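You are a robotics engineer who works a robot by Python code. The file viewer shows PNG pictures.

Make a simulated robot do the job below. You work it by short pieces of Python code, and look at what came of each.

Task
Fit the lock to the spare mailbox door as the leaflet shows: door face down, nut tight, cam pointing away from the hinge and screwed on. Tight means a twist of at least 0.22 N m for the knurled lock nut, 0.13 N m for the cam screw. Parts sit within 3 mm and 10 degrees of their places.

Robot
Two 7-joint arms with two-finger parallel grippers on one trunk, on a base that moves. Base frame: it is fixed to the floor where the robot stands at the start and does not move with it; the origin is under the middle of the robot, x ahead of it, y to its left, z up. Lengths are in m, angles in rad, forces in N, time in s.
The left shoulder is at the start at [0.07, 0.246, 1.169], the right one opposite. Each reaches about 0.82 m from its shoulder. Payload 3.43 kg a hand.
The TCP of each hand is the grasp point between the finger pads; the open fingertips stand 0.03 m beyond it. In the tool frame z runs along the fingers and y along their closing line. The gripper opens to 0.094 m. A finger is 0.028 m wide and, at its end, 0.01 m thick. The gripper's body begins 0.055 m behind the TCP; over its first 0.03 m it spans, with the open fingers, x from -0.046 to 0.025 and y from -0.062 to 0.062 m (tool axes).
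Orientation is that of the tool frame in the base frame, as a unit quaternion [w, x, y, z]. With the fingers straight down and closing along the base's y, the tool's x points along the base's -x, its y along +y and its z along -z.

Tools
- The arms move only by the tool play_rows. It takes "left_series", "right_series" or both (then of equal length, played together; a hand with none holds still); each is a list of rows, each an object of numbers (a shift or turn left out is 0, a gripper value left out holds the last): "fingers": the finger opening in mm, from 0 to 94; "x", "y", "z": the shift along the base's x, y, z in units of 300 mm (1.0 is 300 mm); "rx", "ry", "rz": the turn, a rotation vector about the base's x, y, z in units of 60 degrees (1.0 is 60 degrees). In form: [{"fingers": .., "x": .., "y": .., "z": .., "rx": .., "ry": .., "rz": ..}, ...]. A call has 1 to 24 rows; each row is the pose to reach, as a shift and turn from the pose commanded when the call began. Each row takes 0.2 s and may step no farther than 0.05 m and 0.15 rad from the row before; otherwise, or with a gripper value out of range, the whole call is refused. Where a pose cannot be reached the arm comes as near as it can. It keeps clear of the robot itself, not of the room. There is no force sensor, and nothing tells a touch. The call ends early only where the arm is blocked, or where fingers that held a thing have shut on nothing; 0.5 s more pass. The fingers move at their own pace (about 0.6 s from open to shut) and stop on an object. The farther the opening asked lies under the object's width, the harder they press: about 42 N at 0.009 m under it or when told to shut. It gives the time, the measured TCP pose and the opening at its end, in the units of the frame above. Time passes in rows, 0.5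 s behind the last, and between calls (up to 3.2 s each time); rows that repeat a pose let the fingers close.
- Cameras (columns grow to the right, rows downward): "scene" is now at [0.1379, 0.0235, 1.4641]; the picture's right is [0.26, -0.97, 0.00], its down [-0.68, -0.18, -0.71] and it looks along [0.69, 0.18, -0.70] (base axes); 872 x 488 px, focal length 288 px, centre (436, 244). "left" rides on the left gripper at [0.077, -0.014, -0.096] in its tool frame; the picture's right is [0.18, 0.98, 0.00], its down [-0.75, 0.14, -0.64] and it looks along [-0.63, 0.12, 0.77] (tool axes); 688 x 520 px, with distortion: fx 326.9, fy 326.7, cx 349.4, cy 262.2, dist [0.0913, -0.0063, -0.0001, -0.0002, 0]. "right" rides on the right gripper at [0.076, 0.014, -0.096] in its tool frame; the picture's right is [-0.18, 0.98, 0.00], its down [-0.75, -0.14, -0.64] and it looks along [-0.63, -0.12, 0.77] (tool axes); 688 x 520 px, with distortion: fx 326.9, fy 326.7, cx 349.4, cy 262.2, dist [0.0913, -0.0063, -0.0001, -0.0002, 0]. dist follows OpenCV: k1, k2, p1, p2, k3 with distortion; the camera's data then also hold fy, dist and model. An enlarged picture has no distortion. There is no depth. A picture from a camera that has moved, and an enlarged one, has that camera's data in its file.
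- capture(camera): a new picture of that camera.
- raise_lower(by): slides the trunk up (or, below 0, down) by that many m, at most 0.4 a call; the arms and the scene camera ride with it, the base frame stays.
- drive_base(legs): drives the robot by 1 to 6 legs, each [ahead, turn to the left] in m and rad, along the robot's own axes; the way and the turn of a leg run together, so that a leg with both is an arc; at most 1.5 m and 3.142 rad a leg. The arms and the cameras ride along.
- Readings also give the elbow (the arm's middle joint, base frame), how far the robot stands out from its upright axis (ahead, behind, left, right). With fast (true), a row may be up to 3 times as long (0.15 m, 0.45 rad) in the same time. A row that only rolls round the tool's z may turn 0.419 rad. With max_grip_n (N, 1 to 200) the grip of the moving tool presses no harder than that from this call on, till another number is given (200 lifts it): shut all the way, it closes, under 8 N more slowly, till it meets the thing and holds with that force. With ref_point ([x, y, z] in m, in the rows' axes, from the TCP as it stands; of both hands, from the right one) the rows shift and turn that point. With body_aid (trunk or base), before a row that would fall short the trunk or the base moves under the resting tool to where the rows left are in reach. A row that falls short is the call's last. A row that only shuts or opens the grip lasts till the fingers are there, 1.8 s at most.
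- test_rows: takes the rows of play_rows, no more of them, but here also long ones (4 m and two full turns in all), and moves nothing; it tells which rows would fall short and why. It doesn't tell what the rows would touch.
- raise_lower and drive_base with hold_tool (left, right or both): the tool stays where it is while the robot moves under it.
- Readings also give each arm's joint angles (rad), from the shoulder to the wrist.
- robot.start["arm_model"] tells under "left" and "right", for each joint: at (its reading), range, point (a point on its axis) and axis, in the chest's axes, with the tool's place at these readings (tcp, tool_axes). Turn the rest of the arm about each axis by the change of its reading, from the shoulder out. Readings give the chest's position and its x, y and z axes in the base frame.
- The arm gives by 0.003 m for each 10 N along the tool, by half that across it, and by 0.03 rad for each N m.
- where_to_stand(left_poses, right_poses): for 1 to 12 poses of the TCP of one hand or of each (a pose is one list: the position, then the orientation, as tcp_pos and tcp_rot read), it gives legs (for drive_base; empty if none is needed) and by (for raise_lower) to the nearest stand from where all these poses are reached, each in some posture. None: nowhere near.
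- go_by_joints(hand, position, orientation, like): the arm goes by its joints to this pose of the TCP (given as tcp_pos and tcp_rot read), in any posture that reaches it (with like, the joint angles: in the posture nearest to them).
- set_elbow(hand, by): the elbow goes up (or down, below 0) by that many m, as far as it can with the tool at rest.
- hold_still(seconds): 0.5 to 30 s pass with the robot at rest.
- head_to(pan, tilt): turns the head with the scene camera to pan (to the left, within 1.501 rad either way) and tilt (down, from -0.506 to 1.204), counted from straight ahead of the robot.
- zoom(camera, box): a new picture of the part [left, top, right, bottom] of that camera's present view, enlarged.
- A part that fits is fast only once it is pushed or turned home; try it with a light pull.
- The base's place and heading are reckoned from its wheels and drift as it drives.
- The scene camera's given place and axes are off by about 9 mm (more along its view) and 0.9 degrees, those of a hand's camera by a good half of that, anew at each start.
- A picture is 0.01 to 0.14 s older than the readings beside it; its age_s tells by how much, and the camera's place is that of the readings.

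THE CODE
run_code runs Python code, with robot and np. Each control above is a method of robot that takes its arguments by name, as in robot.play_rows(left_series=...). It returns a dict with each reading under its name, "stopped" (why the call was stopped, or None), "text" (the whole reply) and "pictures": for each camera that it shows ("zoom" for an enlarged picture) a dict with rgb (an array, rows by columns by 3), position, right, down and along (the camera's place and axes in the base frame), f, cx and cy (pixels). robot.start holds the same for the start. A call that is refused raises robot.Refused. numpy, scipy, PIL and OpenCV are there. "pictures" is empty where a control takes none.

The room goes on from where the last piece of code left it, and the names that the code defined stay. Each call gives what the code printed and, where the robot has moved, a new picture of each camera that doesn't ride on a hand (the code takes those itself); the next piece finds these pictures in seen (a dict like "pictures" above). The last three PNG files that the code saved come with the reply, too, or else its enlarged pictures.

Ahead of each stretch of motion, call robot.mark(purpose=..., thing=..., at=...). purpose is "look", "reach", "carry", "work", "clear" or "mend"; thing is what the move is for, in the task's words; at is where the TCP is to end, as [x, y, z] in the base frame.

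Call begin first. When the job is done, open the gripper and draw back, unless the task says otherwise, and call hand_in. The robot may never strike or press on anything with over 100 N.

Request:
begin()

```text
The code runs in /workdir/runs/start0.
time_s: 0.0
left_tcp_pos: [0.4979, 0.302, 1.1964]
left_tcp_rot: [0.0, 0.001, 1.0, 0.001]
left_finger_gap: 0.0938
left_joint angles: [2.878, -0.07, -0.218, 1.576, 0.592, -1.576, 0.241]
left_elbow: [0.1709, 0.2334, 1.4418]
right_tcp_pos: [0.354, -0.0673, 1.1246]
right_tcp_rot: [0.0, 0.0, 1.0, 0.001]
right_finger_gap: 0.0941
right_joint angles: [2.96, 0.239, 0.721, 2.096, 0.019, -1.283, 1.22]
right_elbow: [0.1451, -0.2978, 1.4436]
trunk travel left (down, up): [-0.749, 0.091]
robot x, y, heading: [0.001, -0.002, -0.003]
stands out: [0.547, 0.272, 0.365, 0.366]
chest position: [0.0008, 0.0002, 1.1688]
chest axes: [[1.0, 0.0, -0.0001], [0.0, 1.0, 0.0], [0.0001, 0.0, 1.0]]
head pan, tilt: [0.262, 0.778]
at 0 s; pictures: scene
```

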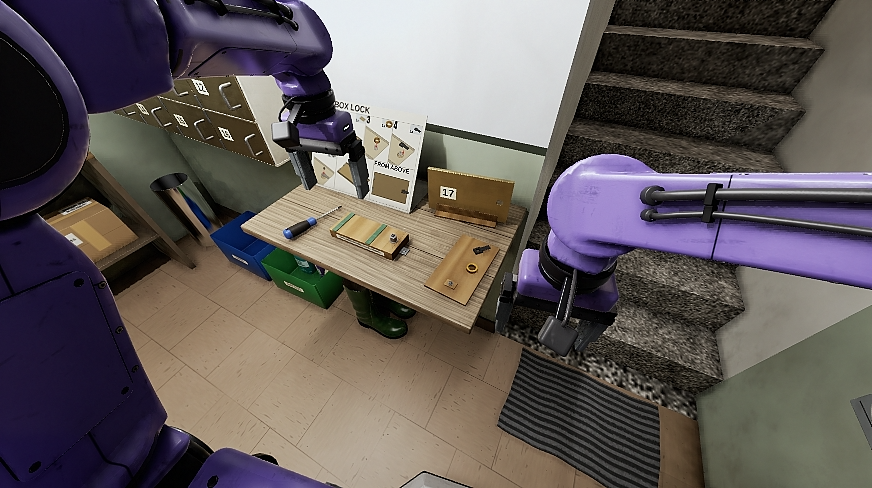

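```python
from PIL import Image
print(robot.start.keys())
print(robot.start['arm_model'])
def Z(cam,box,name=None):
    r=robot.zoom(camera=cam,box=box)
    p=r['pictures']['zoom']
    if name: Image.fromarray(p['rgb']).save(name)
    return p
z1=Z('scene',[300,90,440,220],'z1.png')
z2=Z('scene',[320,195,430,275],'z2.png')
z3=Z('scene',[415,220,525,310],'z3.png')
print({k:v for k,v in z1.items() if k!='rgb'}, z1['rgb'].shape)
print({k:v for k,v in robot.start['pictures']['scene'].items() if k!='rgb'})
```

```text
dict_keys(['stopped', 'text', 'time_s', 'left_tcp_pos', 'left_tcp_rot', 'left_finger_gap', 'left_joint angles', 'left_elbow', 'right_tcp_pos', 'right_tcp_rot', 'right_finger_gap', 'right_joint angles', 'right_elbow', 'trunk travel left (down, up)', 'robot x, y, heading', 'stands out', 'chest position', 'chest axes', 'head pan, tilt', 'pictures', 'arm_model'])
{'left': {'at': [2.87787, -0.06981, -0.21729, 1.57551, 0.59202, -1.57621, 0.2412], 'range': [[-1.15192, 2.96706], [-0.40143, 2.56563], [-2.56563, 2.56563], [0.03491, 2.51327], [-2.86234, 2.86234], [-2.86234, 2.86234], [-3.00197, 3.00197]], 'point': [[0.0699, 0.177, 0.0001], [0.0699, 0.2462, 0.0001], [0.0925, 0.2402, 0.0837], [0.1732, 0.2324, 0.2718], [0.2823, 0.2534, 0.2742], [0.4973, 0.3024, 0.2186], [0.4974, 0.3025, 0.1636]], 'axis': [[0.0, -1.0, 0.0], [-0.9654, 0.0, 0.2606], [-0.26, 0.0697, -0.9631], [-0.1905, 0.9741, 0.1219], [-0.9454, -0.2155, 0.2445], [-0.2082, -0.8409, 0.4995], [-0.0016, -0.0004, 1.0]], 'slides': [False, False, False, False, False, False, False], 'tcp': [0.4976, 0.3025, 0.0286], 'tool_axes': [[-1.0, 0.0006, -0.0016], [0.0006, 1.0, 0.0004], [0.0016, 0.0004, -1.0]]}, 'right': {'at': [2.96008, 0.23946, 0.72012, 2.09614, 0.0185, -1.28229, 1.22016], 'range': [[-1.15192, 2.96706], [-0.40143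, 2.56563], [-2.56563, 2.56563], [0.03491, 2.51327], [-2.86234, 2.86234], [-2.86234, 2.86234], [-3.00197, 3.00197]], 'point': [[0.0699, -0.1771, 0.0001], [0.0699, -0.2463, 0.0001], [0.0851, -0.2669, 0.0831], [0.1434, -0.296, 0.2773], [0.221, -0.2205, 0.2525], [0.352, -0.0674, 0.1471], [0.3521, -0.0674, 0.0921]], 'axis': [[0.0, -1.0, 0.0], [0.9836, 0.0, -0.1804], [0.1753, -0.2372, 0.9555], [-0.6164, 0.7303, 0.2944], [0.5763, 0.6732, -0.4634], [0.8133, -0.2974, -0.5], [0.0002, 0.0, -1.0]], 'slides': [False, False, False, False, False, False, False], 'tcp': [0.3521, -0.0674, -0.0429], 'tool_axes': [[-1.0, 0.0, -0.0002], [0.0, 1.0, 0.0], [0.0002, 0.0, -1.0]]}}
{'position': array([0.1379, 0.0235, 1.4641]), 'right': array([ 0.2584, -0.9661,  0.    ]), 'down': array([-0.6779, -0.1813, -0.7125]), 'along': array([ 0.6883,  0.1841, -0.7017]), 'f': 1082.1, 'cx': 683.8, 'cy': 578.1, 'age_s': 0.029} (488, 872, 3)
{'position': array([0.1379, 0.0235, 1.4641]), 'right': array([ 0.2584, -0.9661,  0.    ]), 'down': array([-0.6779, -0.1813, -0.7125]), 'along': array([ 0.6883,  0.1841, -0.7017]), 'f': 288.3, 'cx': 436.0, 'cy': 244.0, 'age_s': 0.029}
at 0 s; pictures: z1.png, z2.png, z3.png
```

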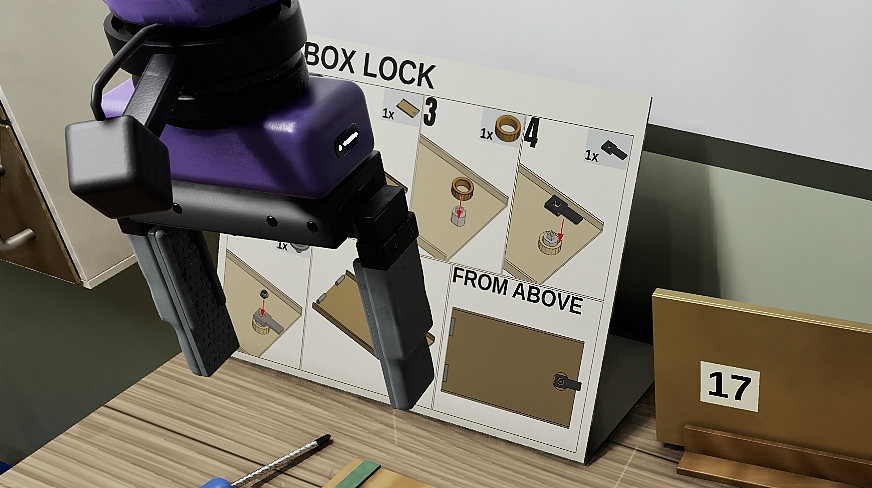

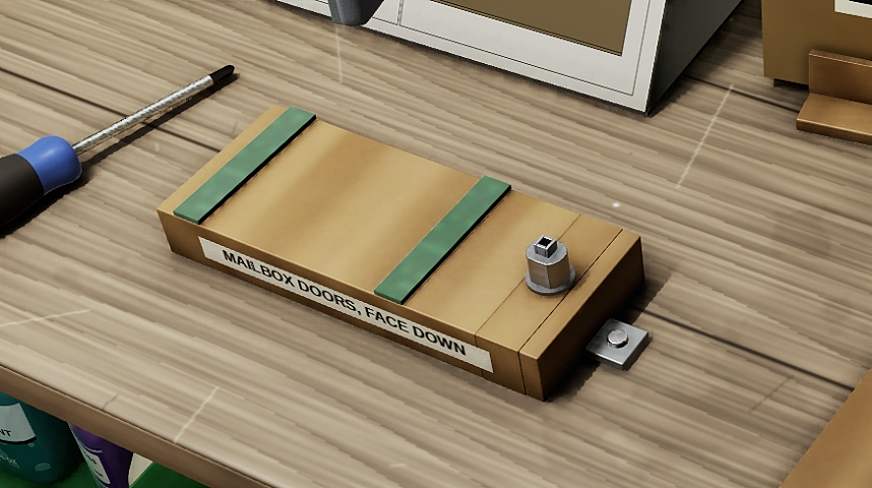

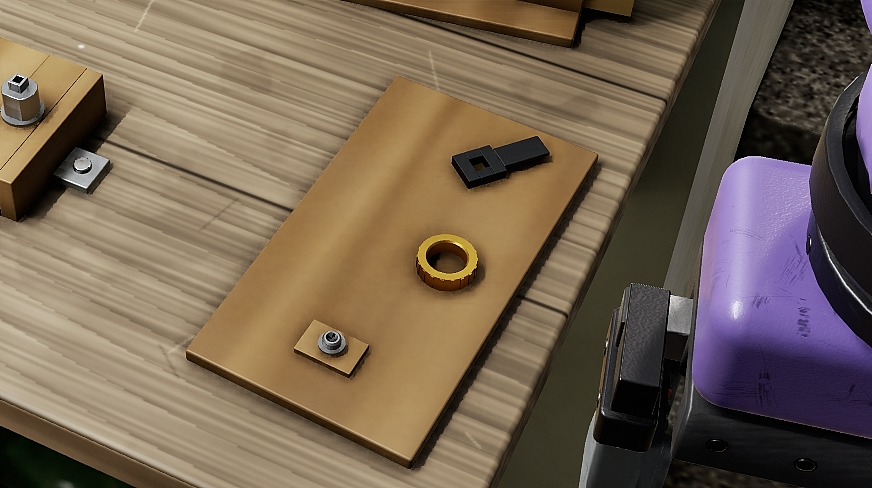

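```python
def C(cam,name=None):
    r=robot.capture(camera=cam)
    p=r['pictures'][cam]
    if name: Image.fromarray(p['rgb']).save(name)
    return p
l0=C('left','l0.png'); r0=C('right','r0.png')
z4=Z('scene',[400,150,545,240],'z4.png')
```

```text
at 0 s; pictures: l0.png, r0.png, z4.png
```

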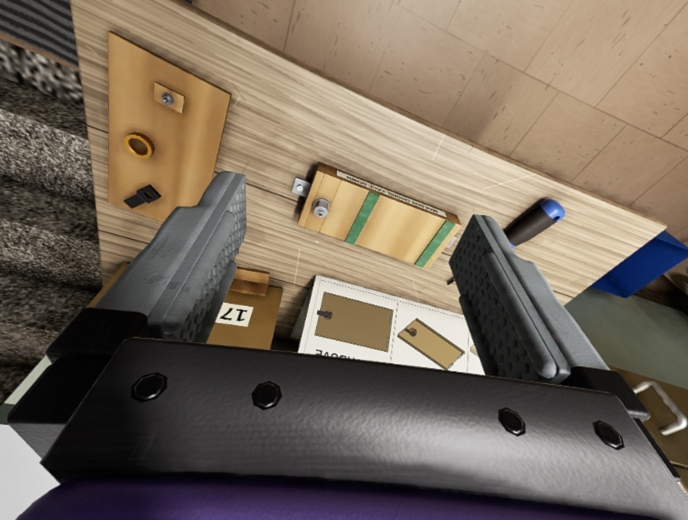

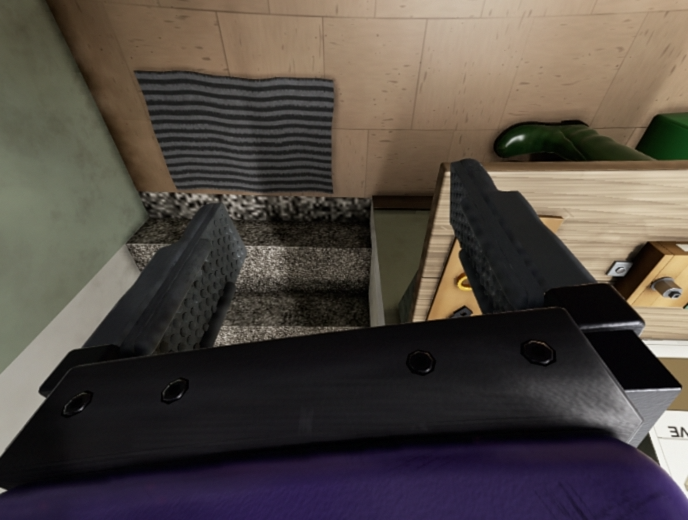

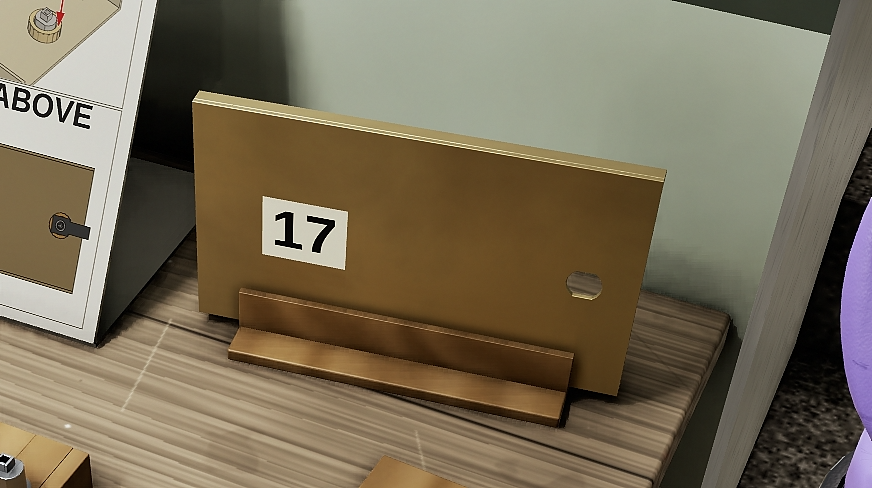

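```python
import cv2
print({k:v for k,v in l0.items() if k!='rgb'})
lz1=Z('left',[280,140,470,283],'lz1.png')
lz2=Z('left',[290,260,490,380],'lz2.png')
lz3=Z('left',[60,20,260,230],'lz3.png')
print({k:v for k,v in lz1.items() if k!='rgb'},lz1['rgb'].shape)
```

```text
{'position': array([0.4218, 0.2899, 1.2939]), 'right': array([-1.828e-01,  9.831e-01,  3.000e-04]), 'down': array([0.7528, 0.1397, 0.6433]), 'along': array([ 0.6324,  0.1178, -0.7656]), 'f': 326.9, 'cx': 349.4, 'cy': 262.2, 'fy': 326.7, 'dist': array([ 0.0913, -0.0063, -0.0001, -0.0002,  0.    ]), 'model': 'radial', 'age_s': 0.015}
{'position': array([0.4218, 0.2899, 1.2939]), 'right': array([-1.828e-01,  9.831e-01,  3.000e-04]), 'down': array([0.7528, 0.1397, 0.6433]), 'along': array([ 0.6324,  0.1178, -0.7656]), 'f': 1192.1, 'cx': 252.6, 'cy': 439.9, 'age_s': 0.015} (516, 688, 3)
at 0 s; pictures: lz1.png, lz2.png, lz3.png
```

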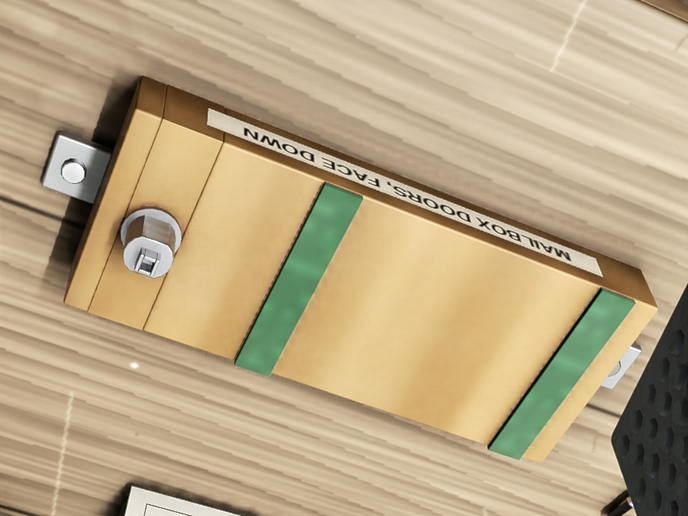

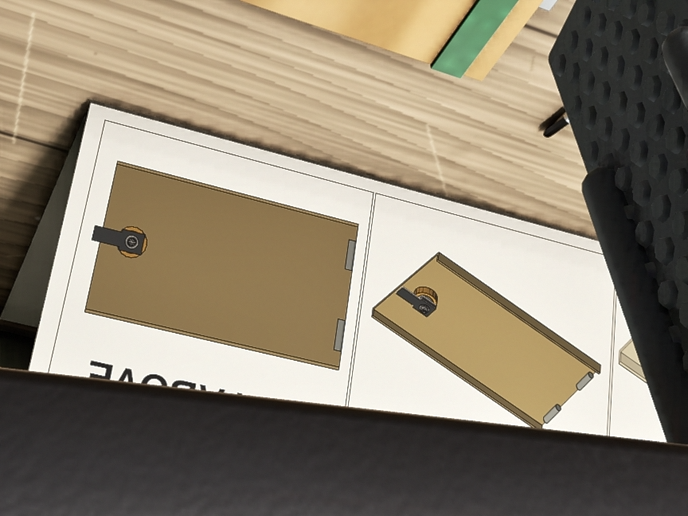

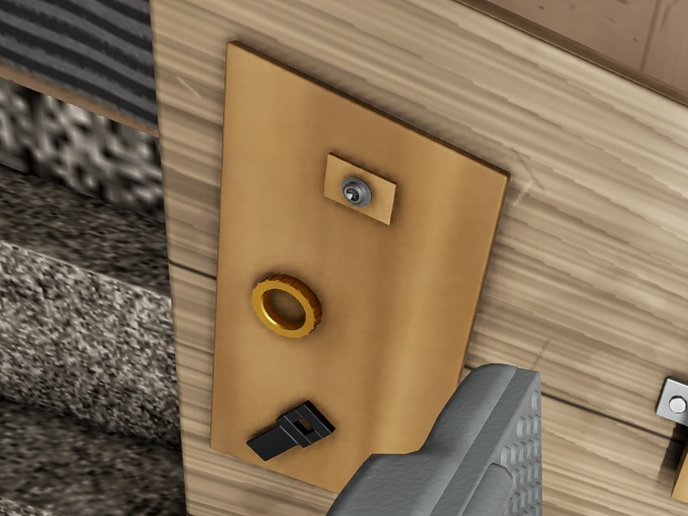

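```python
from scipy.spatial.transform import Rotation as R
np.set_printoptions(precision=4,suppress=True)
def ray(p,u,v):
    if p.get('dist') is not None:
        K=np.array([[p['f'],0,p['cx']],[0,p['fy'],p['cy']],[0,0,1]])
        x,y=cv2.undistortPoints(np.array([[[u,v]]],float),K,np.array(p['dist'],float))[0,0]
    else:
        x=(u-p['cx'])/p['f']; y=(v-p['cy'])/p['f']
    d=x*np.array(p['right'])+y*np.array(p['down'])+np.array(p['along'])
    return np.array(p['position'],float),d/np.linalg.norm(d)
def tri(*obs):
    A=np.zeros((3,3));b=np.zeros(3);rs=[]
    for p,u,v in obs:
        o,d=ray(p,u,v);M=np.eye(3)-np.outer(d,d);A+=M;b+=M@o;rs.append((o,M))
    X=np.linalg.solve(A,b)
    return X,[round(float(np.linalg.norm(M@(X-o))),4) for o,M in rs]
def onz(p,u,v,z):
    o,d=ray(p,u,v);return o+d*(z-o[2])/d[2]
def onplane(p,u,v,P,n):
    o,d=ray(p,u,v);n=np.array(n,float);return o+d*((np.array(P)-o)@n)/(d@n)
def proj(p,X):
    X=np.atleast_2d(X)-np.array(p['position'])
    x=X@np.array(p['right']);y=X@np.array(p['down']);z=X@np.array(p['along'])
    x=x/z;y=y/z
    if p.get('dist') is not None:
        k1,k2,p1,p2,k3=p['dist'];r2=x*x+y*y;c=1+k1*r2+k2*r2*r2+k3*r2**3
        x,y=x*c+2*p1*x*y+p2*(r2+2*x*x),y*c+p1*(r2+2*y*y)+2*p2*x*y
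    return np.stack([p['f']*x+p['cx'],p.get('fy',p['f'])*y+p['cy']],1)
print('lock top',tri((z2,545.5,243),(lz1,146,266)))
print('jig top near right',tri((z2,539,359),(lz1,135,109)))
print('jig top far right',tri((z2,641,237),(lz1,65,302)))
print('jig top near left',tri((z2,158,210),(lz1,657,306)))
print('jig top far left',tri((z2,278,103),(lz1,541,463)))
print('jig bot near right',tri((z2,544,401),(lz1,142,76)))
print('jig bot near left',tri((z2,171,252),(lz1,641,270)))
print('board near left',tri((z3,186,352),(lz3,509,179)))
print('board near right',tri((z3,411,462),(lz3,229,42)))
print('screw',tri((z3,332,337),(lz3,353,193)))
print('nut',tri((z3,447,257),(lz3,284,308)))
print('cam hole',tri((z3,479,163),(lz3,305,425)))
print('leaflet corner',tri((z2,647,114),(lz2,90,102)))
rz1=Z('right',[560,220,688,340],'rz1.png')
z5=Z('scene',[230,170,375,260],'z5.png')
s0=robot.start['pictures']['scene']
```

```text
lock top (array([0.659 , 0.2898, 0.9279]), [0.0077, 0.0077])
jig top near right (array([0.6103, 0.2775, 0.9061]), [0.0082, 0.0082])
jig top far right (array([0.6991, 0.2606, 0.9015]), [0.0086, 0.0086])
jig top near left (array([0.6409, 0.4756, 0.9248]), [0.008, 0.008])
jig top far left (array([0.7333, 0.4648, 0.9155]), [0.0095, 0.0095])
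jig bot near right (array([0.6093, 0.2779, 0.8802]), [0.0082, 0.0082])
jig bot near left (array([0.6428, 0.478 , 0.8961]), [0.0078, 0.0078])
board near left (array([0.5522, 0.1717, 0.8812]), [0.0078, 0.0078])
board near right (array([0.5196, 0.0596, 0.8817]), [0.0078, 0.0078])
screw (array([0.5677, 0.1063, 0.8936]), [0.0081, 0.0081])
nut (array([0.6305, 0.0635, 0.8905]), [0.0083, 0.0083])
cam hole (array([0.7003, 0.0585, 0.886 ]), [0.0089, 0.0089])
leaflet corner (array([0.8182, 0.2993, 0.8738]), [0.0091, 0.0091])
at 0 s; pictures: rz1.png, z5.png
```

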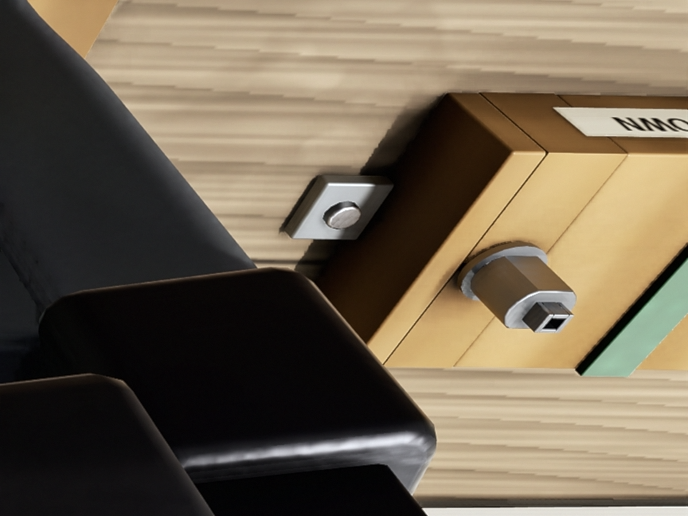

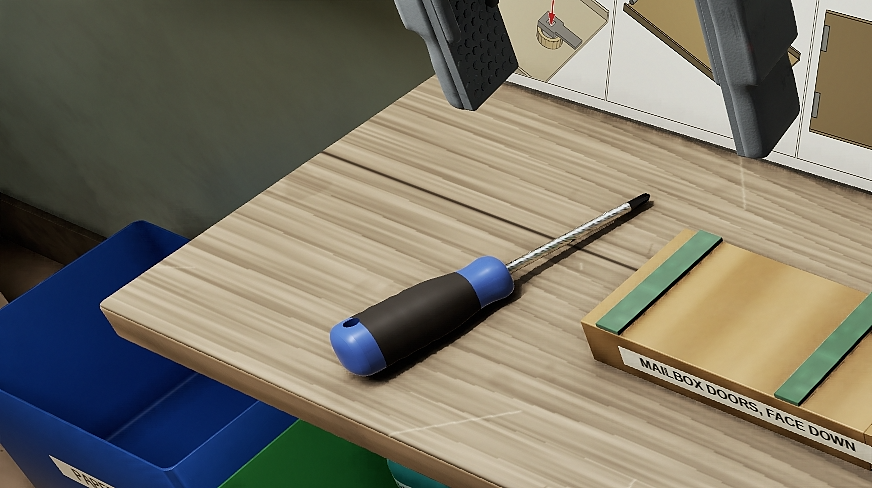

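```python
print('lock top',tri((z2,545.5,243),(lz1,146,266),(rz1,554,323)),tri((lz1,146,266),(rz1,554,323)),tri((z2,545.5,243),(rz1,554,323)))
print('jig top near right',tri((z2,539,359),(lz1,135,109),(rz1,513,152)),tri((lz1,135,109),(rz1,513,152)))
print('jig bot near right',tri((z2,544,401),(lz1,142,76),(rz1,447,94)),tri((lz1,142,76),(rz1,447,94)))
for zt in (0.85,0.87):
    print('zt',zt)
    print('table near left',onz(z5,100,306,zt),'near right',onz(s0,471,326,zt),'far right',onz(z4,728,312,zt))
    print('jig bot',onz(z2,544,401,zt),onz(z2,171,252,zt))
    print('rack front',onz(z4,229,359,zt),onz(z4,559,428,zt))
    a=onz(z4,199,313,zt+0.008);b=onz(z4,620,395,zt+0.008)
    print('door bottom',a,b,np.linalg.norm(a-b))
    n=np.cross(b-a,[0,0,1]);n/=np.linalg.norm(n)
    print('door top',onplane(z4,193,99,a,n),onplane(z4,665,179,a,n),'hole',onplane(z4,584,285,a,n))
    print('sd',onz(z5,345,350,zt+0.015),onz(z5,648,197,zt+0.012))
```

```text
lock top (array([0.6662, 0.2923, 0.9145]), [0.0109, 0.0058, 0.0054]) (array([0.6638, 0.2939, 0.909 ]), [0.0006, 0.0006]) (array([0.6765, 0.297 , 0.9087]), [0.0079, 0.0079])
jig top near right (array([0.6169, 0.2797, 0.8903]), [0.0119, 0.0063, 0.0062]) (array([0.6146, 0.2818, 0.8829]), [0.0007, 0.0007])
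jig bot near right (array([0.6171, 0.2801, 0.8613]), [0.0122, 0.0066, 0.0065]) (array([0.6151, 0.2821, 0.853 ]), [0.001, 0.001])
zt 0.85
table near left [0.655  0.8167 0.85  ] near right [0.4957 0.0339 0.85  ] far right [ 0.9965 -0.0727  0.85  ]
jig bot [0.6421 0.2869 0.85  ] [0.6891 0.5083 0.85  ]
rack front [0.8676 0.2245 0.85  ] [0.8558 0.0191 0.85  ]
door bottom [0.8976 0.2523 0.858 ] [ 0.8856 -0.0126  0.858 ] 0.2651861267459561
door top [0.8976 0.2531 1.0091] [ 0.8857 -0.0108  1.0075] hole [0.8871 0.0203 0.9315]
sd [0.6464 0.6362 0.865 ] [0.8227 0.5421 0.862 ]
zt 0.87
table near left [0.6382 0.7908 0.87  ] near right [0.484  0.0335 0.87  ] far right [ 0.9685 -0.0695  0.87  ]
jig bot [0.6257 0.2783 0.87  ] [0.6711 0.4925 0.87  ]
rack front [0.8438 0.218  0.87  ] [0.8324 0.0192 0.87  ]
door bottom [0.8725 0.2448 0.878 ] [ 0.861  -0.0114  0.878 ] 0.2564355533506102
door top [0.8726 0.2455 1.0241] [ 0.8611 -0.0097  1.0225] hole [0.8624 0.0204 0.949 ]
sd [0.6294 0.6157 0.885 ] [0.8    0.5249 0.882 ]
at 0 s; pictures: none, as the robot has not moved
```

```python
from scipy.optimize import least_squares
for p in (z1,z2,z3,z4,z5,s0): p['cam']='scene'
for p in (l0,lz1,lz2,lz3): p['cam']='left'
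for p in (r0,rz1): p['cam']='right'
CAL={c:np.zeros(6) for c in ('scene','left','right')}
def cor(p,cal=None):
    c=(cal or CAL)[p['cam']]
    M=np.stack([p['right'],p['down'],p['along']],1)
    U,_,Vt=np.linalg.svd(M);M=U@Vt
    q=dict(p);q['position']=np.array(p['position'])+M@c[:3]
    M2=M@R.from_rotvec(c[3:]).as_matrix()
    q['right'],q['down'],q['along']=M2.T
    return q
OBS={'locktop':[(z2,545.5,243),(lz1,146,266),(rz1,554,323)],
'jtnr':[(z2,539,359),(lz1,135,109),(rz1,513,152)],
'jtfr':[(z2,641,237),(lz1,65,302)],
'jtnl':[(z2,158,210),(lz1,657,306)],
'jtfl':[(z2,278,103),(lz1,541,463)],
'jbnr':[(z2,544,401),(lz1,142,76),(rz1,447,94)],
'jbnl':[(z2,171,252),(lz1,641,270)],
'bnl':[(z3,186,352),(lz3,509,179),(r0,561,217)],
'bnr':[(z3,411,462),(lz3,229,42)],
'screw':[(z3,332,337),(lz3,353,193)],
'nut':[(z3,447,257),(lz3,284,308)],
'camhole':[(z3,479,163),(lz3,305,425)],
'leaf':[(z2,647,114),(lz2,90,102)],
'tnr':[(s0,471,326),(r0,443,163)]}
SAMEZ=[('jtnr','jtfr'),('jtnr','jtnl'),('jtnr','jtfl'),('jbnr','jbnl'),('jbnr','leaf'),('bnl','bnr')]
def BA(OBS,SAMEZ,verbose=True):
    names=list(OBS);cams=list(CAL)
    x0=np.concatenate([np.concatenate([CAL[c] for c in cams])]+[tri(*[(cor(o[0]),o[1],o[2]) for o in OBS[n]])[0] for n in names])
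    def f(x):
        cal={c:x[6*i:6*i+6] for i,c in enumerate(cams)};P={n:x[18+3*i:21+3*i] for i,n in enumerate(names)}
        r=[]
        for n in names:
            for o in OBS[n]:
                r+=list((proj(cor(o[0],cal),P[n])[0]-o[1:3])/1.5)
        for c in cams:
            s=1 if c=='scene' else .55
            r+=list(cal[c]/(s*np.array([.005,.005,.008,.009,.009,.009])))
        for a,b in SAMEZ: r.append((P[a][2]-P[b][2])/0.0004)
        return np.array(r)
    s=least_squares(f,x0,x_scale=0.001,loss='soft_l1')
    x=s.x
    cal={c:x[6*i:6*i+6] for i,c in enumerate(cams)};P={n:x[18+3*i:21+3*i] for i,n in enumerate(names)}
    if verbose:
        print(cal)
        for n in names: print(n,P[n],[np.round(proj(cor(o[0],cal),P[n])[0]-o[1:3],1).tolist() for o in OBS[n]])
    return cal,P
cal,P=BA(OBS,SAMEZ);CAL.update(cal)
zt=P['jbnr'][2]
print('table near left',onz(cor(z5),100,306,zt),'near right',onz(cor(s0),471,326,zt),'far right',onz(cor(z4),728,312,zt))
print('rack front',onz(cor(z4),229,359,zt),onz(cor(z4),559,428,zt))
a=onz(cor(z4),199,313,zt+0.008);b=onz(cor(z4),620,395,zt+0.008)
print('door bottom',a,b,np.linalg.norm(a-b))
n=np.cross(b-a,[0,0,1]);n/=np.linalg.norm(n)
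print('door top',onplane(cor(z4),193,99,a,n),onplane(cor(z4),665,179,a,n),'hole',onplane(cor(z4),584,285,a,n))
print('sd',onz(cor(z5),345,350,zt+0.015),onz(cor(z5),648,197,zt+0.012))
print('boots',onz(cor(s0),392,339,0),onz(cor(s0),358,322,0),'crate',onz(cor(s0),327,310,0),onz(cor(s0),262,262,0.2))
print('base?',onz(cor(s0),425,474,0.3))
```

```text
{'scene': array([ 0.0023,  0.0029, -0.0223, -0.0166, -0.0052,  0.005 ]), 'left': array([-0.0002, -0.0001, -0.0002, -0.0031, -0.0023, -0.0003]), 'right': array([0.0016, 0.0006, 0.0016, 0.0007, 0.0007, 0.    ])}
locktop [0.6634 0.2932 0.9103] [[0.1, -0.9], [0.5, -1.2], [-0.2, 0.3]]
jtnr [0.6148 0.2811 0.8843] [[-0.4, -0.2], [0.3, -0.2], [-0.5, -0.0]]
jtfr [0.7037 0.2624 0.8842] [[-1.1, -0.4], [-0.8, -0.1]]
jtnl [0.6613 0.5021 0.8843] [[-0.2, 0.2], [-0.2, 0.2]]
jtfl [0.7525 0.4836 0.8843] [[-2.1, 0.8], [-1.4, 0.8]]
jbnr [0.6151 0.2815 0.8547] [[1.5, -0.3], [-0.0, 0.3], [0.5, -0.7]]
jbnl [0.662  0.5035 0.8546] [[0.7, -0.6], [0.5, -0.5]]
bnl [0.5536 0.1697 0.8583] [[0.8, -0.7], [0.2, -0.9], [2.1, 0.8]]
bnr [0.5195 0.0519 0.8583] [[0.6, 0.3], [0.6, 0.0]]
screw [0.5693 0.1013 0.8724] [[-0.2, 0.2], [-0.2, 0.2]]
nut [0.6342 0.0567 0.8703] [[-0.2, 0.4], [-0.2, 0.4]]
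camhole [0.706  0.0518 0.8664] [[-0.5, 0.9], [-0.4, 1.0]]
leaf [0.8271 0.3024 0.8547] [[0.6, 0.4], [0.5, 0.2]]
tnr [0.454  0.0259 0.8522] [[0.0, 6.6], [0.3, 0.8]]
table near left [0.6286 0.814  0.8547] near right [0.4693 0.0288 0.8547] far right [ 0.9596 -0.0767  0.8547]
rack front [0.8356 0.2183 0.8547] [0.8235 0.0141 0.8547]
door bottom [0.865  0.2458 0.8627] [ 0.8525 -0.0174  0.8627] 0.2634673334382004
door top [0.8649 0.2453 1.0144] [ 0.8526 -0.0159  1.0127] hole [0.8541 0.015  0.9365]
sd [0.62   0.6326 0.8697] [0.7929 0.5354 0.8667]
boots [ 0.7612  0.4466 -0.    ] [0.8079 0.6709 0.    ] crate [ 0.8332  0.8822 -0.    ] [0.9297 1.3031 0.2   ]
base? [0.2274 0.0905 0.3   ]
at 0 s; pictures: none, as the robot has not moved
```

```python
AM=robot.start['arm_model']
def fk(h,q):
    m=AM[h];Rm=np.eye(3);t=np.zeros(3);pts=[];axs=[]
    for i in range(7):
        a=np.array(m['axis'][i]);a=a/np.linalg.norm(a);p=np.array(m['point'][i])
        pts.append(Rm@p+t);axs.append(Rm@a)
        Ri=R.from_rotvec(a*(q[i]-m['at'][i])).as_matrix()
        t=Rm@(p-Ri@p)+t;Rm=Rm@Ri
    return Rm@np.array(m['tcp'])+t,Rm@np.array(m['tool_axes']).T,np.array(pts),np.array(axs)
def ik(h,pos,Rot,q0,it=60):
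    rg=np.array(AM[h]['range']);q=np.array(q0,float)
    for k in range(it):
        p,Rm,pts,axs=fk(h,q)
        e=np.r_[pos-p,0.3*R.from_matrix(Rot@Rm.T).as_rotvec()]
        if np.linalg.norm(e)<1e-4:break
        J=np.vstack([np.cross(axs,p-pts).T,0.3*axs.T])
        w=np.clip(np.minimum(q-rg[:,0],rg[:,1]-q)/0.3,0.02,1)
        dq=w*(J.T@np.linalg.solve((J*w)@J.T+1e-4*np.eye(6),e))
        dq*=min(1,0.3/np.abs(dq).max())
        q=np.clip(q+dq,rg[:,0]+.02,rg[:,1]-.02)
    return q,np.linalg.norm(e)
def quat(M):
    x,y,z,w=R.from_matrix(M).as_quat();return [w,x,y,z]
def mat(q): return R.from_quat([q[1],q[2],q[3],q[0]]).as_matrix()
def frame(x,z):
    z=np.array(z,float);z/=np.linalg.norm(z);x=np.array(x,float);x-=z*(x@z);x/=np.linalg.norm(x)
    return np.stack([x,np.cross(z,x),z],1)
def Rz(a): return R.from_rotvec([0,0,a]).as_matrix()
DOWN=np.diag([-1.,1,-1])
def down(yaw): return Rz(yaw)@DOWN
yt=np.radians(-11.8);U=Rz(yt)@[1,0,0];V=Rz(yt)@[0,1,0];Zv=np.array([0,0,1.])
lock=P['locktop'].copy()
doorg=np.array([0.865,0.115,1.025]);Rdg=frame(Rz(np.radians(-2.7))@[0,1,0],[0,0,-1])
doorp=lock+V*0.10-U*(0.075+0.012);doorp[2]=0.893;Rdp=frame(V,U)
sdg=np.array([0.66,0.61,0.885])
L=[list(doorg)+quat(Rdg),list(doorg+[0,0,.05])+quat(Rdg),list(doorp)+quat(Rdp),list(sdg)+quat(down(np.radians(-29)))]
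Rr=[[.634,.057,.89]+quat(DOWN),[.706,.052,.89]+quat(DOWN),[.569,.101,.9]+quat(DOWN),[lock[0],lock[1],.92]+quat(DOWN),[lock[0],lock[1],1.1]+quat(DOWN)]
print(robot.where_to_stand(left_poses=L,right_poses=Rr)['text'])
print(robot.where_to_stand(left_poses=L[2:],right_poses=Rr)['text'])
print(robot.where_to_stand(left_poses=L[3:],right_poses=Rr+L[:3])['text'])
for h in ('left','right'):
    q=robot.start[h+'_joint angles'];print(fk(h,q)[0]+robot.start['chest position'],robot.start[h+'_tcp_pos'])
    q=np.array(q);q[3]=0.04;pts=fk(h,q)[2];print(np.linalg.norm(pts[5]-pts[1]))
    q[3]=2.5;pts=fk(h,q)[2];print(np.linalg.norm(pts[5]-pts[1]))
```

```text
legs: [[0.0, 0.644], [0.375, 0.0], [0.0, -0.906]]
by: 0.0
legs: [[0.0, 0.785], [0.3182, 0.0], [0.0, -0.785]]
by: 0.0
legs: [[0.0, 1.052], [0.6047, 0.0], [0.0, -1.052]]
by: 0.0
[0.4983 0.303  1.1973] [0.4979, 0.302, 1.1964]
0.6250494176567682
0.25664367218493644
[ 0.3527 -0.067   1.1259] [0.354, -0.0673, 1.1246]
0.6250347292603068
0.2565709883176428
at 0 s; pictures: scene
```

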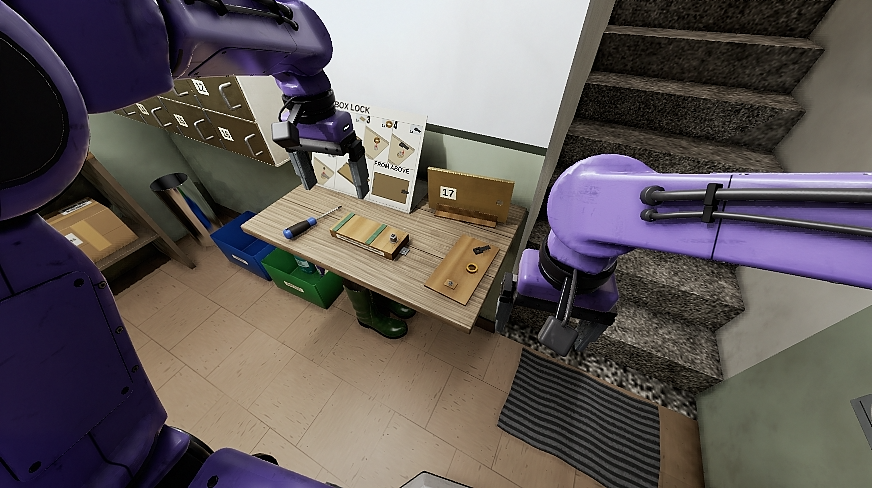

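```python
from scipy.spatial.transform import Slerp
ST={'r':robot.start}
def pose(h): r=ST['r'];return np.array(r[h+'_tcp_pos']),mat(r[h+'_tcp_rot'])
def row(p0,R0,p,Rm,f=None):
    d=(np.array(p)-p0)/0.3;w=R.from_matrix(Rm@R0.T).as_rotvec()/np.radians(60)
    r=dict(x=float(d[0]),y=float(d[1]),z=float(d[2]),rx=float(w[0]),ry=float(w[1]),rz=float(w[2]))
    if f is not None:r['fingers']=float(f)
    return r
def test_at(h,stand,poses,dz=0):
    p0,R0=pose(h);Rs=Rz(stand[2]).T
    rows=[row(p0,R0,Rs@(np.array(p)-[stand[0],stand[1],dz]),Rs@Rm) for p,Rm in poses]
    try: return robot.test_rows(**{h+'_series':rows})['text']
    except robot.Refused as e: return 'REF '+str(e)
for sgn in (1,-1):
    Rdg=frame(sgn*(Rz(np.radians(-2.7))@[0,1,0]),[0,0,-1]);Rdp=frame(sgn*V,U)
    path=[(doorg+[0,0,.06],Rdg),(doorg,Rdg),(doorg+[0,0,.05],Rdg),(doorp+[0,0,.1],Rdp),(doorp,Rdp),(doorp-U*.04,Rdp)]
    for stand in [(0.30,0.225,-0.262),(0.24,0.18,-0.3),(0.24,0.25,-0.5),(0.22,0.1,-0.2),(0.25,0.3,-0.7)]:
        print(sgn,stand,test_at('left',stand,path))
```

```text
1 (0.3, 0.225, -0.262) left hand would fall short: row 4, 5, 6 (row 4: joint 1, 4 at its end (1 is at the shoulder); short by 0.215 m and 0.908 rad; another posture of the arm reaches the last pose; with body_aid the robot looks for a place from which the rows are in reach)
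1 (0.24, 0.18, -0.3) left hand would fall short: row 4, 5, 6 (row 4: joint 4 at its end (1 is at the shoulder); short by 0.206 m and 0.873 rad; another posture of the arm reaches the last pose; with body_aid the robot looks for a place from which the rows are in reach)
1 (0.24, 0.25, -0.5) left hand would fall short: row 4, 5, 6 (row 4: joint 4 at its end (1 is at the shoulder); short by 0.214 m and 0.89 rad; another posture of the arm reaches the last pose; with body_aid the robot looks for a place from which the rows are in reach)
1 (0.22, 0.1, -0.2) left hand would fall short: row 4, 5, 6 (row 4: joint 1, 4 at its end (1 is at the shoulder); short by 0.193 m and 0.803 rad; another posture of the arm reaches the last pose; with body_aid the robot looks for a place from which the rows are in reach)
1 (0.25, 0.3, -0.7) left hand would fall short: row 4, 5, 6 (row 4: joint 4 at its end (1 is at the shoulder); short by 0.231 m and 0.925 rad; another posture of the arm reaches the last pose; with body_aid the robot looks for a place from which the rows are in reach)
-1 (0.3, 0.225, -0.262) left hand would fall short: row 4, 5, 6 (row 4: joint 1, 7 at its end (1 is at the shoulder); short by 0.264 m and 1.169 rad; another posture of the arm reaches the last pose; with body_aid the robot looks for a place from which the rows are in reach)
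-1 (0.24, 0.18, -0.3) left hand would fall short: row 4, 5, 6 (row 4: joint 1 at its end (1 is at the shoulder); short by 0.256 m and 1.134 rad; another posture of the arm reaches the last pose; with body_aid the robot looks for a place from which the rows are in reach)
-1 (0.24, 0.25, -0.5) left hand would fall short: row 4, 5, 6 (row 4: joint 1 at its end (1 is at the shoulder); short by 0.269 m and 1.222 rad; another posture of the arm reaches the last pose; with body_aid the robot looks for a place from which the rows are in reach)
-1 (0.22, 0.1, -0.2) left hand would fall short: row 4, 5, 6 (row 4: joint 1, 4 at its end (1 is at the shoulder); short by 0.192 m and 0.838 rad; another posture of the arm reaches the last pose; with body_aid the robot looks for a place from which the rows are in reach)
-1 (0.25, 0.3, -0.7) left hand would fall short: row 4, 5, 6 (row 4: the arm would meet the robot's body; short by 0.284 m and 1.361 rad; another posture of the arm reaches the last pose; with body_aid the robot looks for a place from which the rows are in reach)
at 0 s; pictures: scene
```

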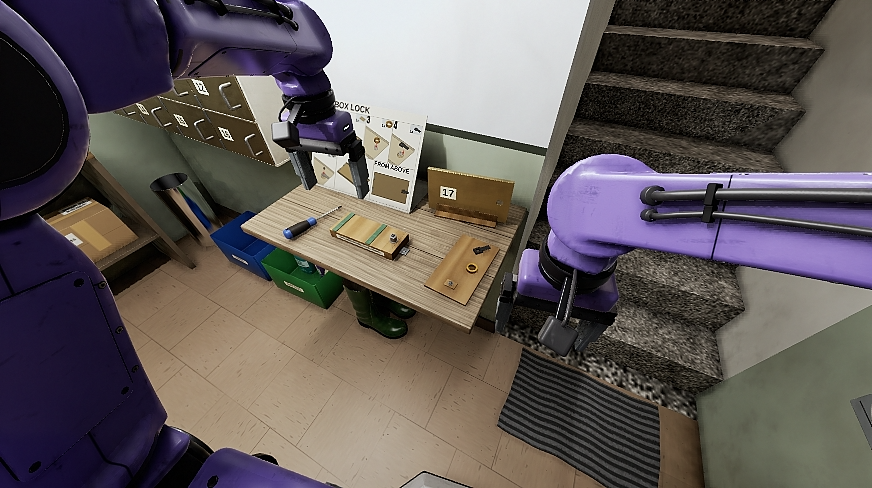

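```python
def slerp(Ra,Rb,t): return R.from_rotvec(t*R.from_matrix(Rb@Ra.T).as_rotvec()).as_matrix()@Ra
for sgn in (1,-1):
    Rdg=frame(sgn*(Rz(np.radians(-2.7))@[0,1,0]),[0,0,-1]);Rdp=frame(sgn*V,U)
    a=doorg+[0,0,.045];b=doorp+[0,0,.05]
    path=[(doorg+[0,0,.06],Rdg),(doorg,Rdg),(a,Rdg)]+[(a+(b-a)*t+[0,0,0.03*np.sin(np.pi*t)],slerp(Rdg,Rdp,t)) for t in np.linspace(0,1,11)[1:]]+[(doorp,Rdp),(doorp-U*.04,Rdp)]
    for stand in [(0.30,0.225,-0.262),(0.24,0.18,-0.3),(0.24,0.25,-0.5),(0.22,0.1,-0.2),(0.22,0.0,0.0),(0.25,0.1,0.0)]:
      for dz in (0,0.08):
        print(sgn,stand,dz,test_at('left',stand,path,dz)[:170])
```

```text
1 (0.3, 0.225, -0.262) 0 left hand would fall short: row 8, 9, 10, 11, 12, 13, 14, 15 (row 8: joint 1, 4 at its end (1 is at the shoulder); short by 0.014 m and 0.052 rad; another posture of the 
1 (0.3, 0.225, -0.262) 0.08 left hand would fall short: row 8, 9, 10, 11, 12, 13, 14, 15 (row 8: joint 4 at its end (1 is at the shoulder); short by 0.007 m and 0.017 rad; another posture of the arm
1 (0.24, 0.18, -0.3) 0 left hand would fall short: row 8, 9, 10, 11, 12, 13, 14, 15 (row 8: joint 4 at its end (1 is at the shoulder); short by 0.006 m and 0.017 rad; another posture of the arm
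1 (0.24, 0.18, -0.3) 0.08 left hand would fall short: row 9, 10, 11, 12, 13, 14, 15 (row 9: joint 4 at its end (1 is at the shoulder); short by 0.038 m and 0.157 rad; another posture of the arm re
1 (0.24, 0.25, -0.5) 0 left hand would fall short: row 8, 9, 10, 11, 12, 13, 14, 15 (row 8: joint 4 at its end (1 is at the shoulder); short by 0.015 m and 0.052 rad; another posture of the arm
1 (0.24, 0.25, -0.5) 0.08 left hand would fall short: row 8, 9, 10, 11, 12, 13, 14, 15 (row 8: joint 4 at its end (1 is at the shoulder); short by 0.008 m and 0.017 rad; another posture of the arm
1 (0.22, 0.1, -0.2) 0 left hand would fall short: row 9, 10, 11, 12, 13, 14, 15 (row 9: joint 4 at its end (1 is at the shoulder); short by 0.032 m and 0.122 rad; another posture of the arm re
1 (0.22, 0.1, -0.2) 0.08 left hand would fall short: row 9, 10, 11, 12, 13, 14, 15 (row 9: joint 4 at its end (1 is at the shoulder); short by 0.014 m and 0.052 rad; another posture of the arm re
1 (0.22, 0.0, 0.0) 0 every row is in reach
1 (0.22, 0.0, 0.0) 0.08 every row is in reach
1 (0.25, 0.1, 0.0) 0 left hand would fall short: row 9, 10, 11, 12, 13, 14, 15 (row 9: joint 1, 4 at its end (1 is at the shoulder); short by 0.016 m and 0.052 rad; another posture of the arm
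1 (0.25, 0.1, 0.0) 0.08 left hand would fall short: row 10, 11 (row 10: joint 4 at its end (1 is at the shoulder); short by 0.023 m and 0.087 rad; another posture of the arm reaches the last pos
-1 (0.3, 0.225, -0.262) 0 left hand would fall short: row 7, 8, 9, 10, 11, 12, 13, 14, 15 (row 7: joint 1, 7 at its end (1 is at the shoulder); short by 0.027 m and 0.122 rad; another posture of t
-1 (0.3, 0.225, -0.262) 0.08 left hand would fall short: row 7, 8, 9, 10, 11, 12, 13, 14, 15 (row 7: the arm would meet the robot's body; short by 0.038 m and 0.157 rad; another posture of the arm re
-1 (0.24, 0.18, -0.3) 0 left hand would fall short: row 7, 8, 9, 10, 11, 12, 13, 14, 15 (row 7: joint 1 at its end (1 is at the shoulder); short by 0.018 m and 0.07 rad; another posture of the a
-1 (0.24, 0.18, -0.3) 0.08 left hand would fall short: row 9, 10, 11, 12, 13, 14, 15 (row 9: joint 4 at its end (1 is at the shoulder); short by 0.038 m and 0.157 rad; another posture of the arm re
-1 (0.24, 0.25, -0.5) 0 left hand would fall short: row 7, 8, 9, 10, 11, 12, 13, 14, 15 (row 7: joint 1 at its end (1 is at the shoulder); short by 0.028 m and 0.122 rad; another posture of the 
-1 (0.24, 0.25, -0.5) 0.08 left hand would fall short: row 7, 8, 9, 10, 11, 12, 13, 14, 15 (row 7: the arm would meet the robot's body; short by 0.031 m and 0.122 rad; another posture of the arm re
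-1 (0.22, 0.1, -0.2) 0 left hand would fall short: row 8, 9, 10, 11, 12, 13, 14, 15 (row 8: joint 1 at its end (1 is at the shoulder); short by 0.02 m and 0.07 rad; another posture of the arm r
-1 (0.22, 0.1, -0.2) 0.08 left hand would fall short: row 9, 10, 11, 12, 13, 14, 15 (row 9: joint 4 at its end (1 is at the shoulder); short by 0.014 m and 0.052 rad; another posture of the arm re
-1 (0.22, 0.0, 0.0) 0 every row is in reach
-1 (0.22, 0.0, 0.0) 0.08 every row is in reach
-1 (0.25, 0.1, 0.0) 0 left hand would fall short: row 9, 10, 11, 12, 13, 14, 15 (row 9: joint 1, 4 at its end (1 is at the shoulder); short by 0.016 m and 0.052 rad; another posture of the arm
-1 (0.25, 0.1, 0.0) 0.08 left hand would fall short: row 10, 11 (row 10: joint 4 at its end (1 is at the shoulder); short by 0.023 m and 0.087 rad; another posture of the arm reaches the last pos
at 0 s; pictures: scene
```

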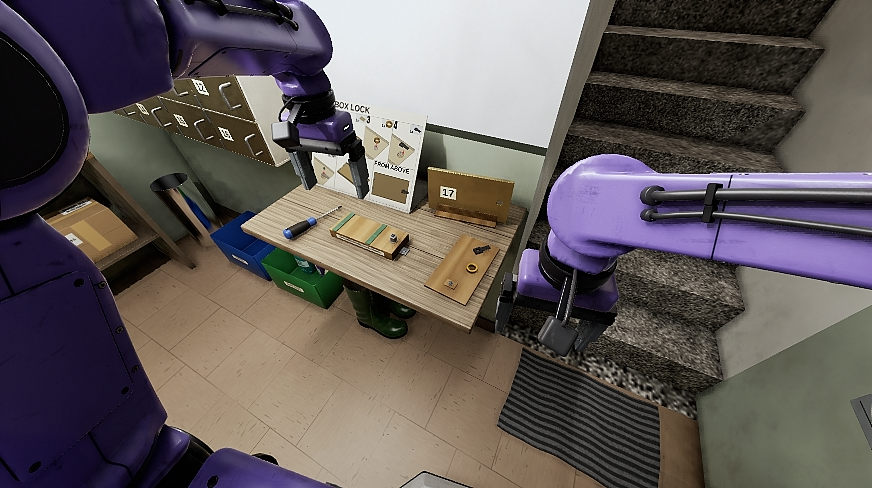

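```python
stand=(0.225,0,0)
sdd=np.array([0.7929-0.62,0.5354-0.6326,0]);sdd/=np.linalg.norm(sdd)
sdp=np.array([0.625,0.63,0.872])
lk=np.array([lock[0],lock[1],0])
for sgn in (1,-1):
    Rs=frame(sgn*Zv,sdd);Rv=frame(sgn*sdd,-Zv)
    pre=sdp-sdd*0.03+[0,0,.08]
    a=lk+[0,0,1.0]
    path=[(np.array([.634,.057,.89]),DOWN),(np.array([.706,.052,.89]),DOWN),(np.array([.569,.101,.9]),DOWN),(lk+[0,0,.92],DOWN),(a,DOWN)]
    path+=[(a+(pre-a)*t,slerp(DOWN,Rs,t)) for t in np.linspace(0,1,6)[1:]]+[(sdp,Rs),(sdp+[0,0,.08],Rs)]
    b=lk+[0,0,1.14];c=sdp+[0,0,.08]
    path+=[(c+(b-c)*t,slerp(Rs,Rv,t)) for t in np.linspace(0,1,6)[1:]]
    print(sgn,test_at('left',stand,path))
# leaflet top corner on its right edge plane
print(onplane(cor(z1),654,97,P['leaf'],V))
```

```text
1 left hand would fall short: row 16 (row 16: the arm would meet the robot's body; short by 0.018 m and 0.07 rad; another posture of the arm reaches the last pose; with body_aid the robot looks for a place from which the rows are in reach)
-1 every row is in reach
[0.9725 0.272  1.1271]
at 0 s; pictures: scene
```

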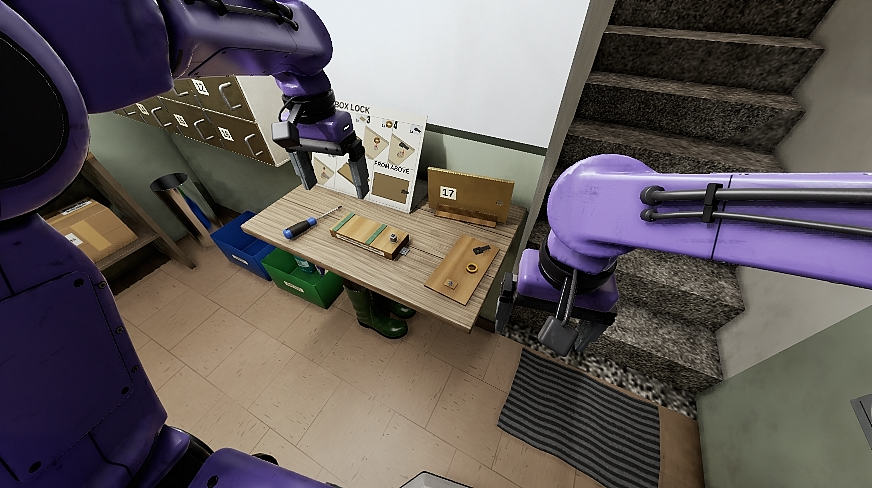

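```python
def Z(cam,box,name=None):
    r=robot.zoom(camera=cam,box=[int(round(b)) for b in box]);p=r['pictures']['zoom'];p['cam']=cam
    if cam!='scene': p['tcp']=pose(cam)
    if name: Image.fromarray(p['rgb']).save(name)
    return p
def C(cam,name=None):
    r=robot.capture(camera=cam);p=r['pictures'][cam];p['cam']=cam
    if cam!='scene': p['tcp']=pose(cam)
    if name: Image.fromarray(p['rgb']).save(name)
    return p
robot.mark(purpose='reach',thing='spare mailbox door',at=[0.865,0.115,1.025])
r=robot.drive_base(legs=[[0.225,0.0]]);ST['r']=r
print(r['text'])
l1=C('left','l1.png');r1=C('right','r1.png')
```

```text
time_s: 1.9
left_tcp_pos: [0.7161, 0.305, 1.1988]
left_tcp_rot: [0.002, -0.003, 1.0, 0.0]
left_finger_gap: 0.0938
left_joint angles: [2.878, -0.07, -0.218, 1.576, 0.592, -1.576, 0.241]
left_elbow: [0.3964, 0.2319, 1.4421]
right_tcp_pos: [0.5739, -0.0646, 1.1265]
right_tcp_rot: [0.001, -0.004, 1.0, 0.0]
right_finger_gap: 0.0941
right_joint angles: [2.96, 0.239, 0.721, 2.096, 0.019, -1.283, 1.22]
right_elbow: [0.3705, -0.295, 1.4448]
trunk travel left (down, up): [-0.749, 0.091]
robot x, y, heading: [0.2215, -0.0024, 0.004]
stands out: [0.543, 0.272, 0.365, 0.366]
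chest position: [0.2209, 0.0014, 1.1685]
chest axes: [[1.0, 0.0066, 0.003], [-0.0066, 1.0, 0.0], [-0.003, 0.0, 1.0]]
head pan, tilt: [0.262, 0.778]
at 2 s; pictures: scene, l1.png, r1.png
```

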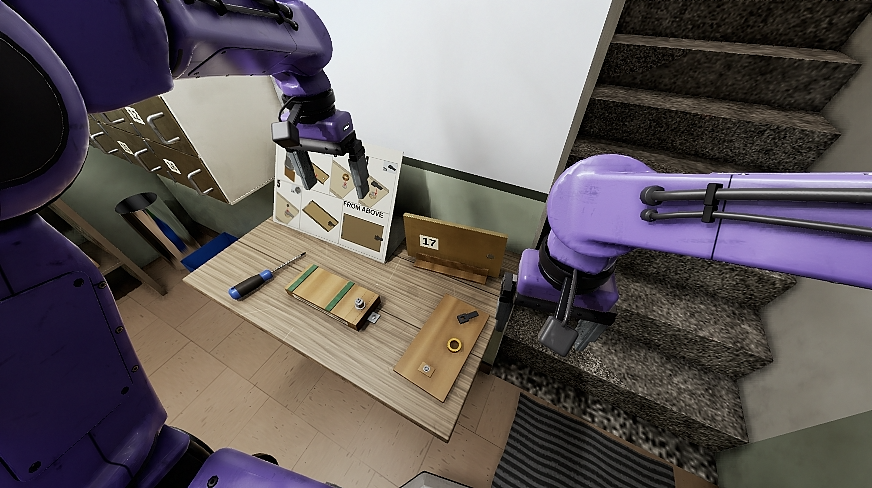

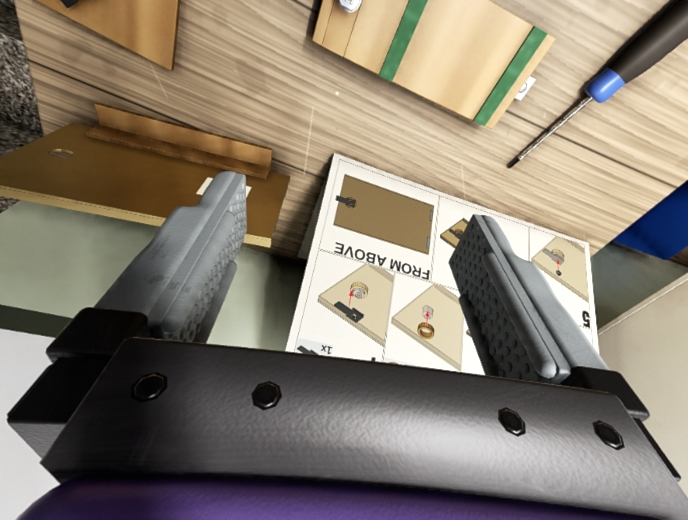

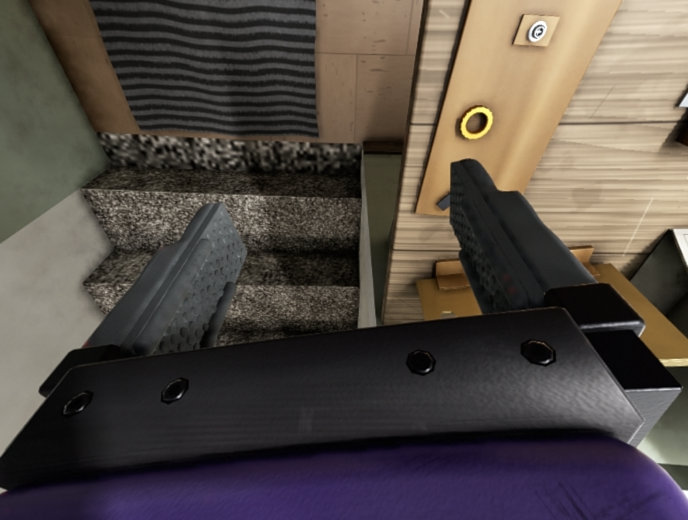

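```python
a1=Z('scene',[265,135,415,265],'a1.png')
a2=Z('scene',[385,205,530,290],'a2.png')
a3=Z('scene',[265,255,410,337],'a3.png')
print(a1['position'],l1['position'],seen['scene']['position'])
```

```text
[0.3582 0.0257 1.4645] [0.6402 0.2939 1.296 ] [0.3582 0.0257 1.4645]
at 2 s; pictures: a1.png, a2.png, a3.png
```

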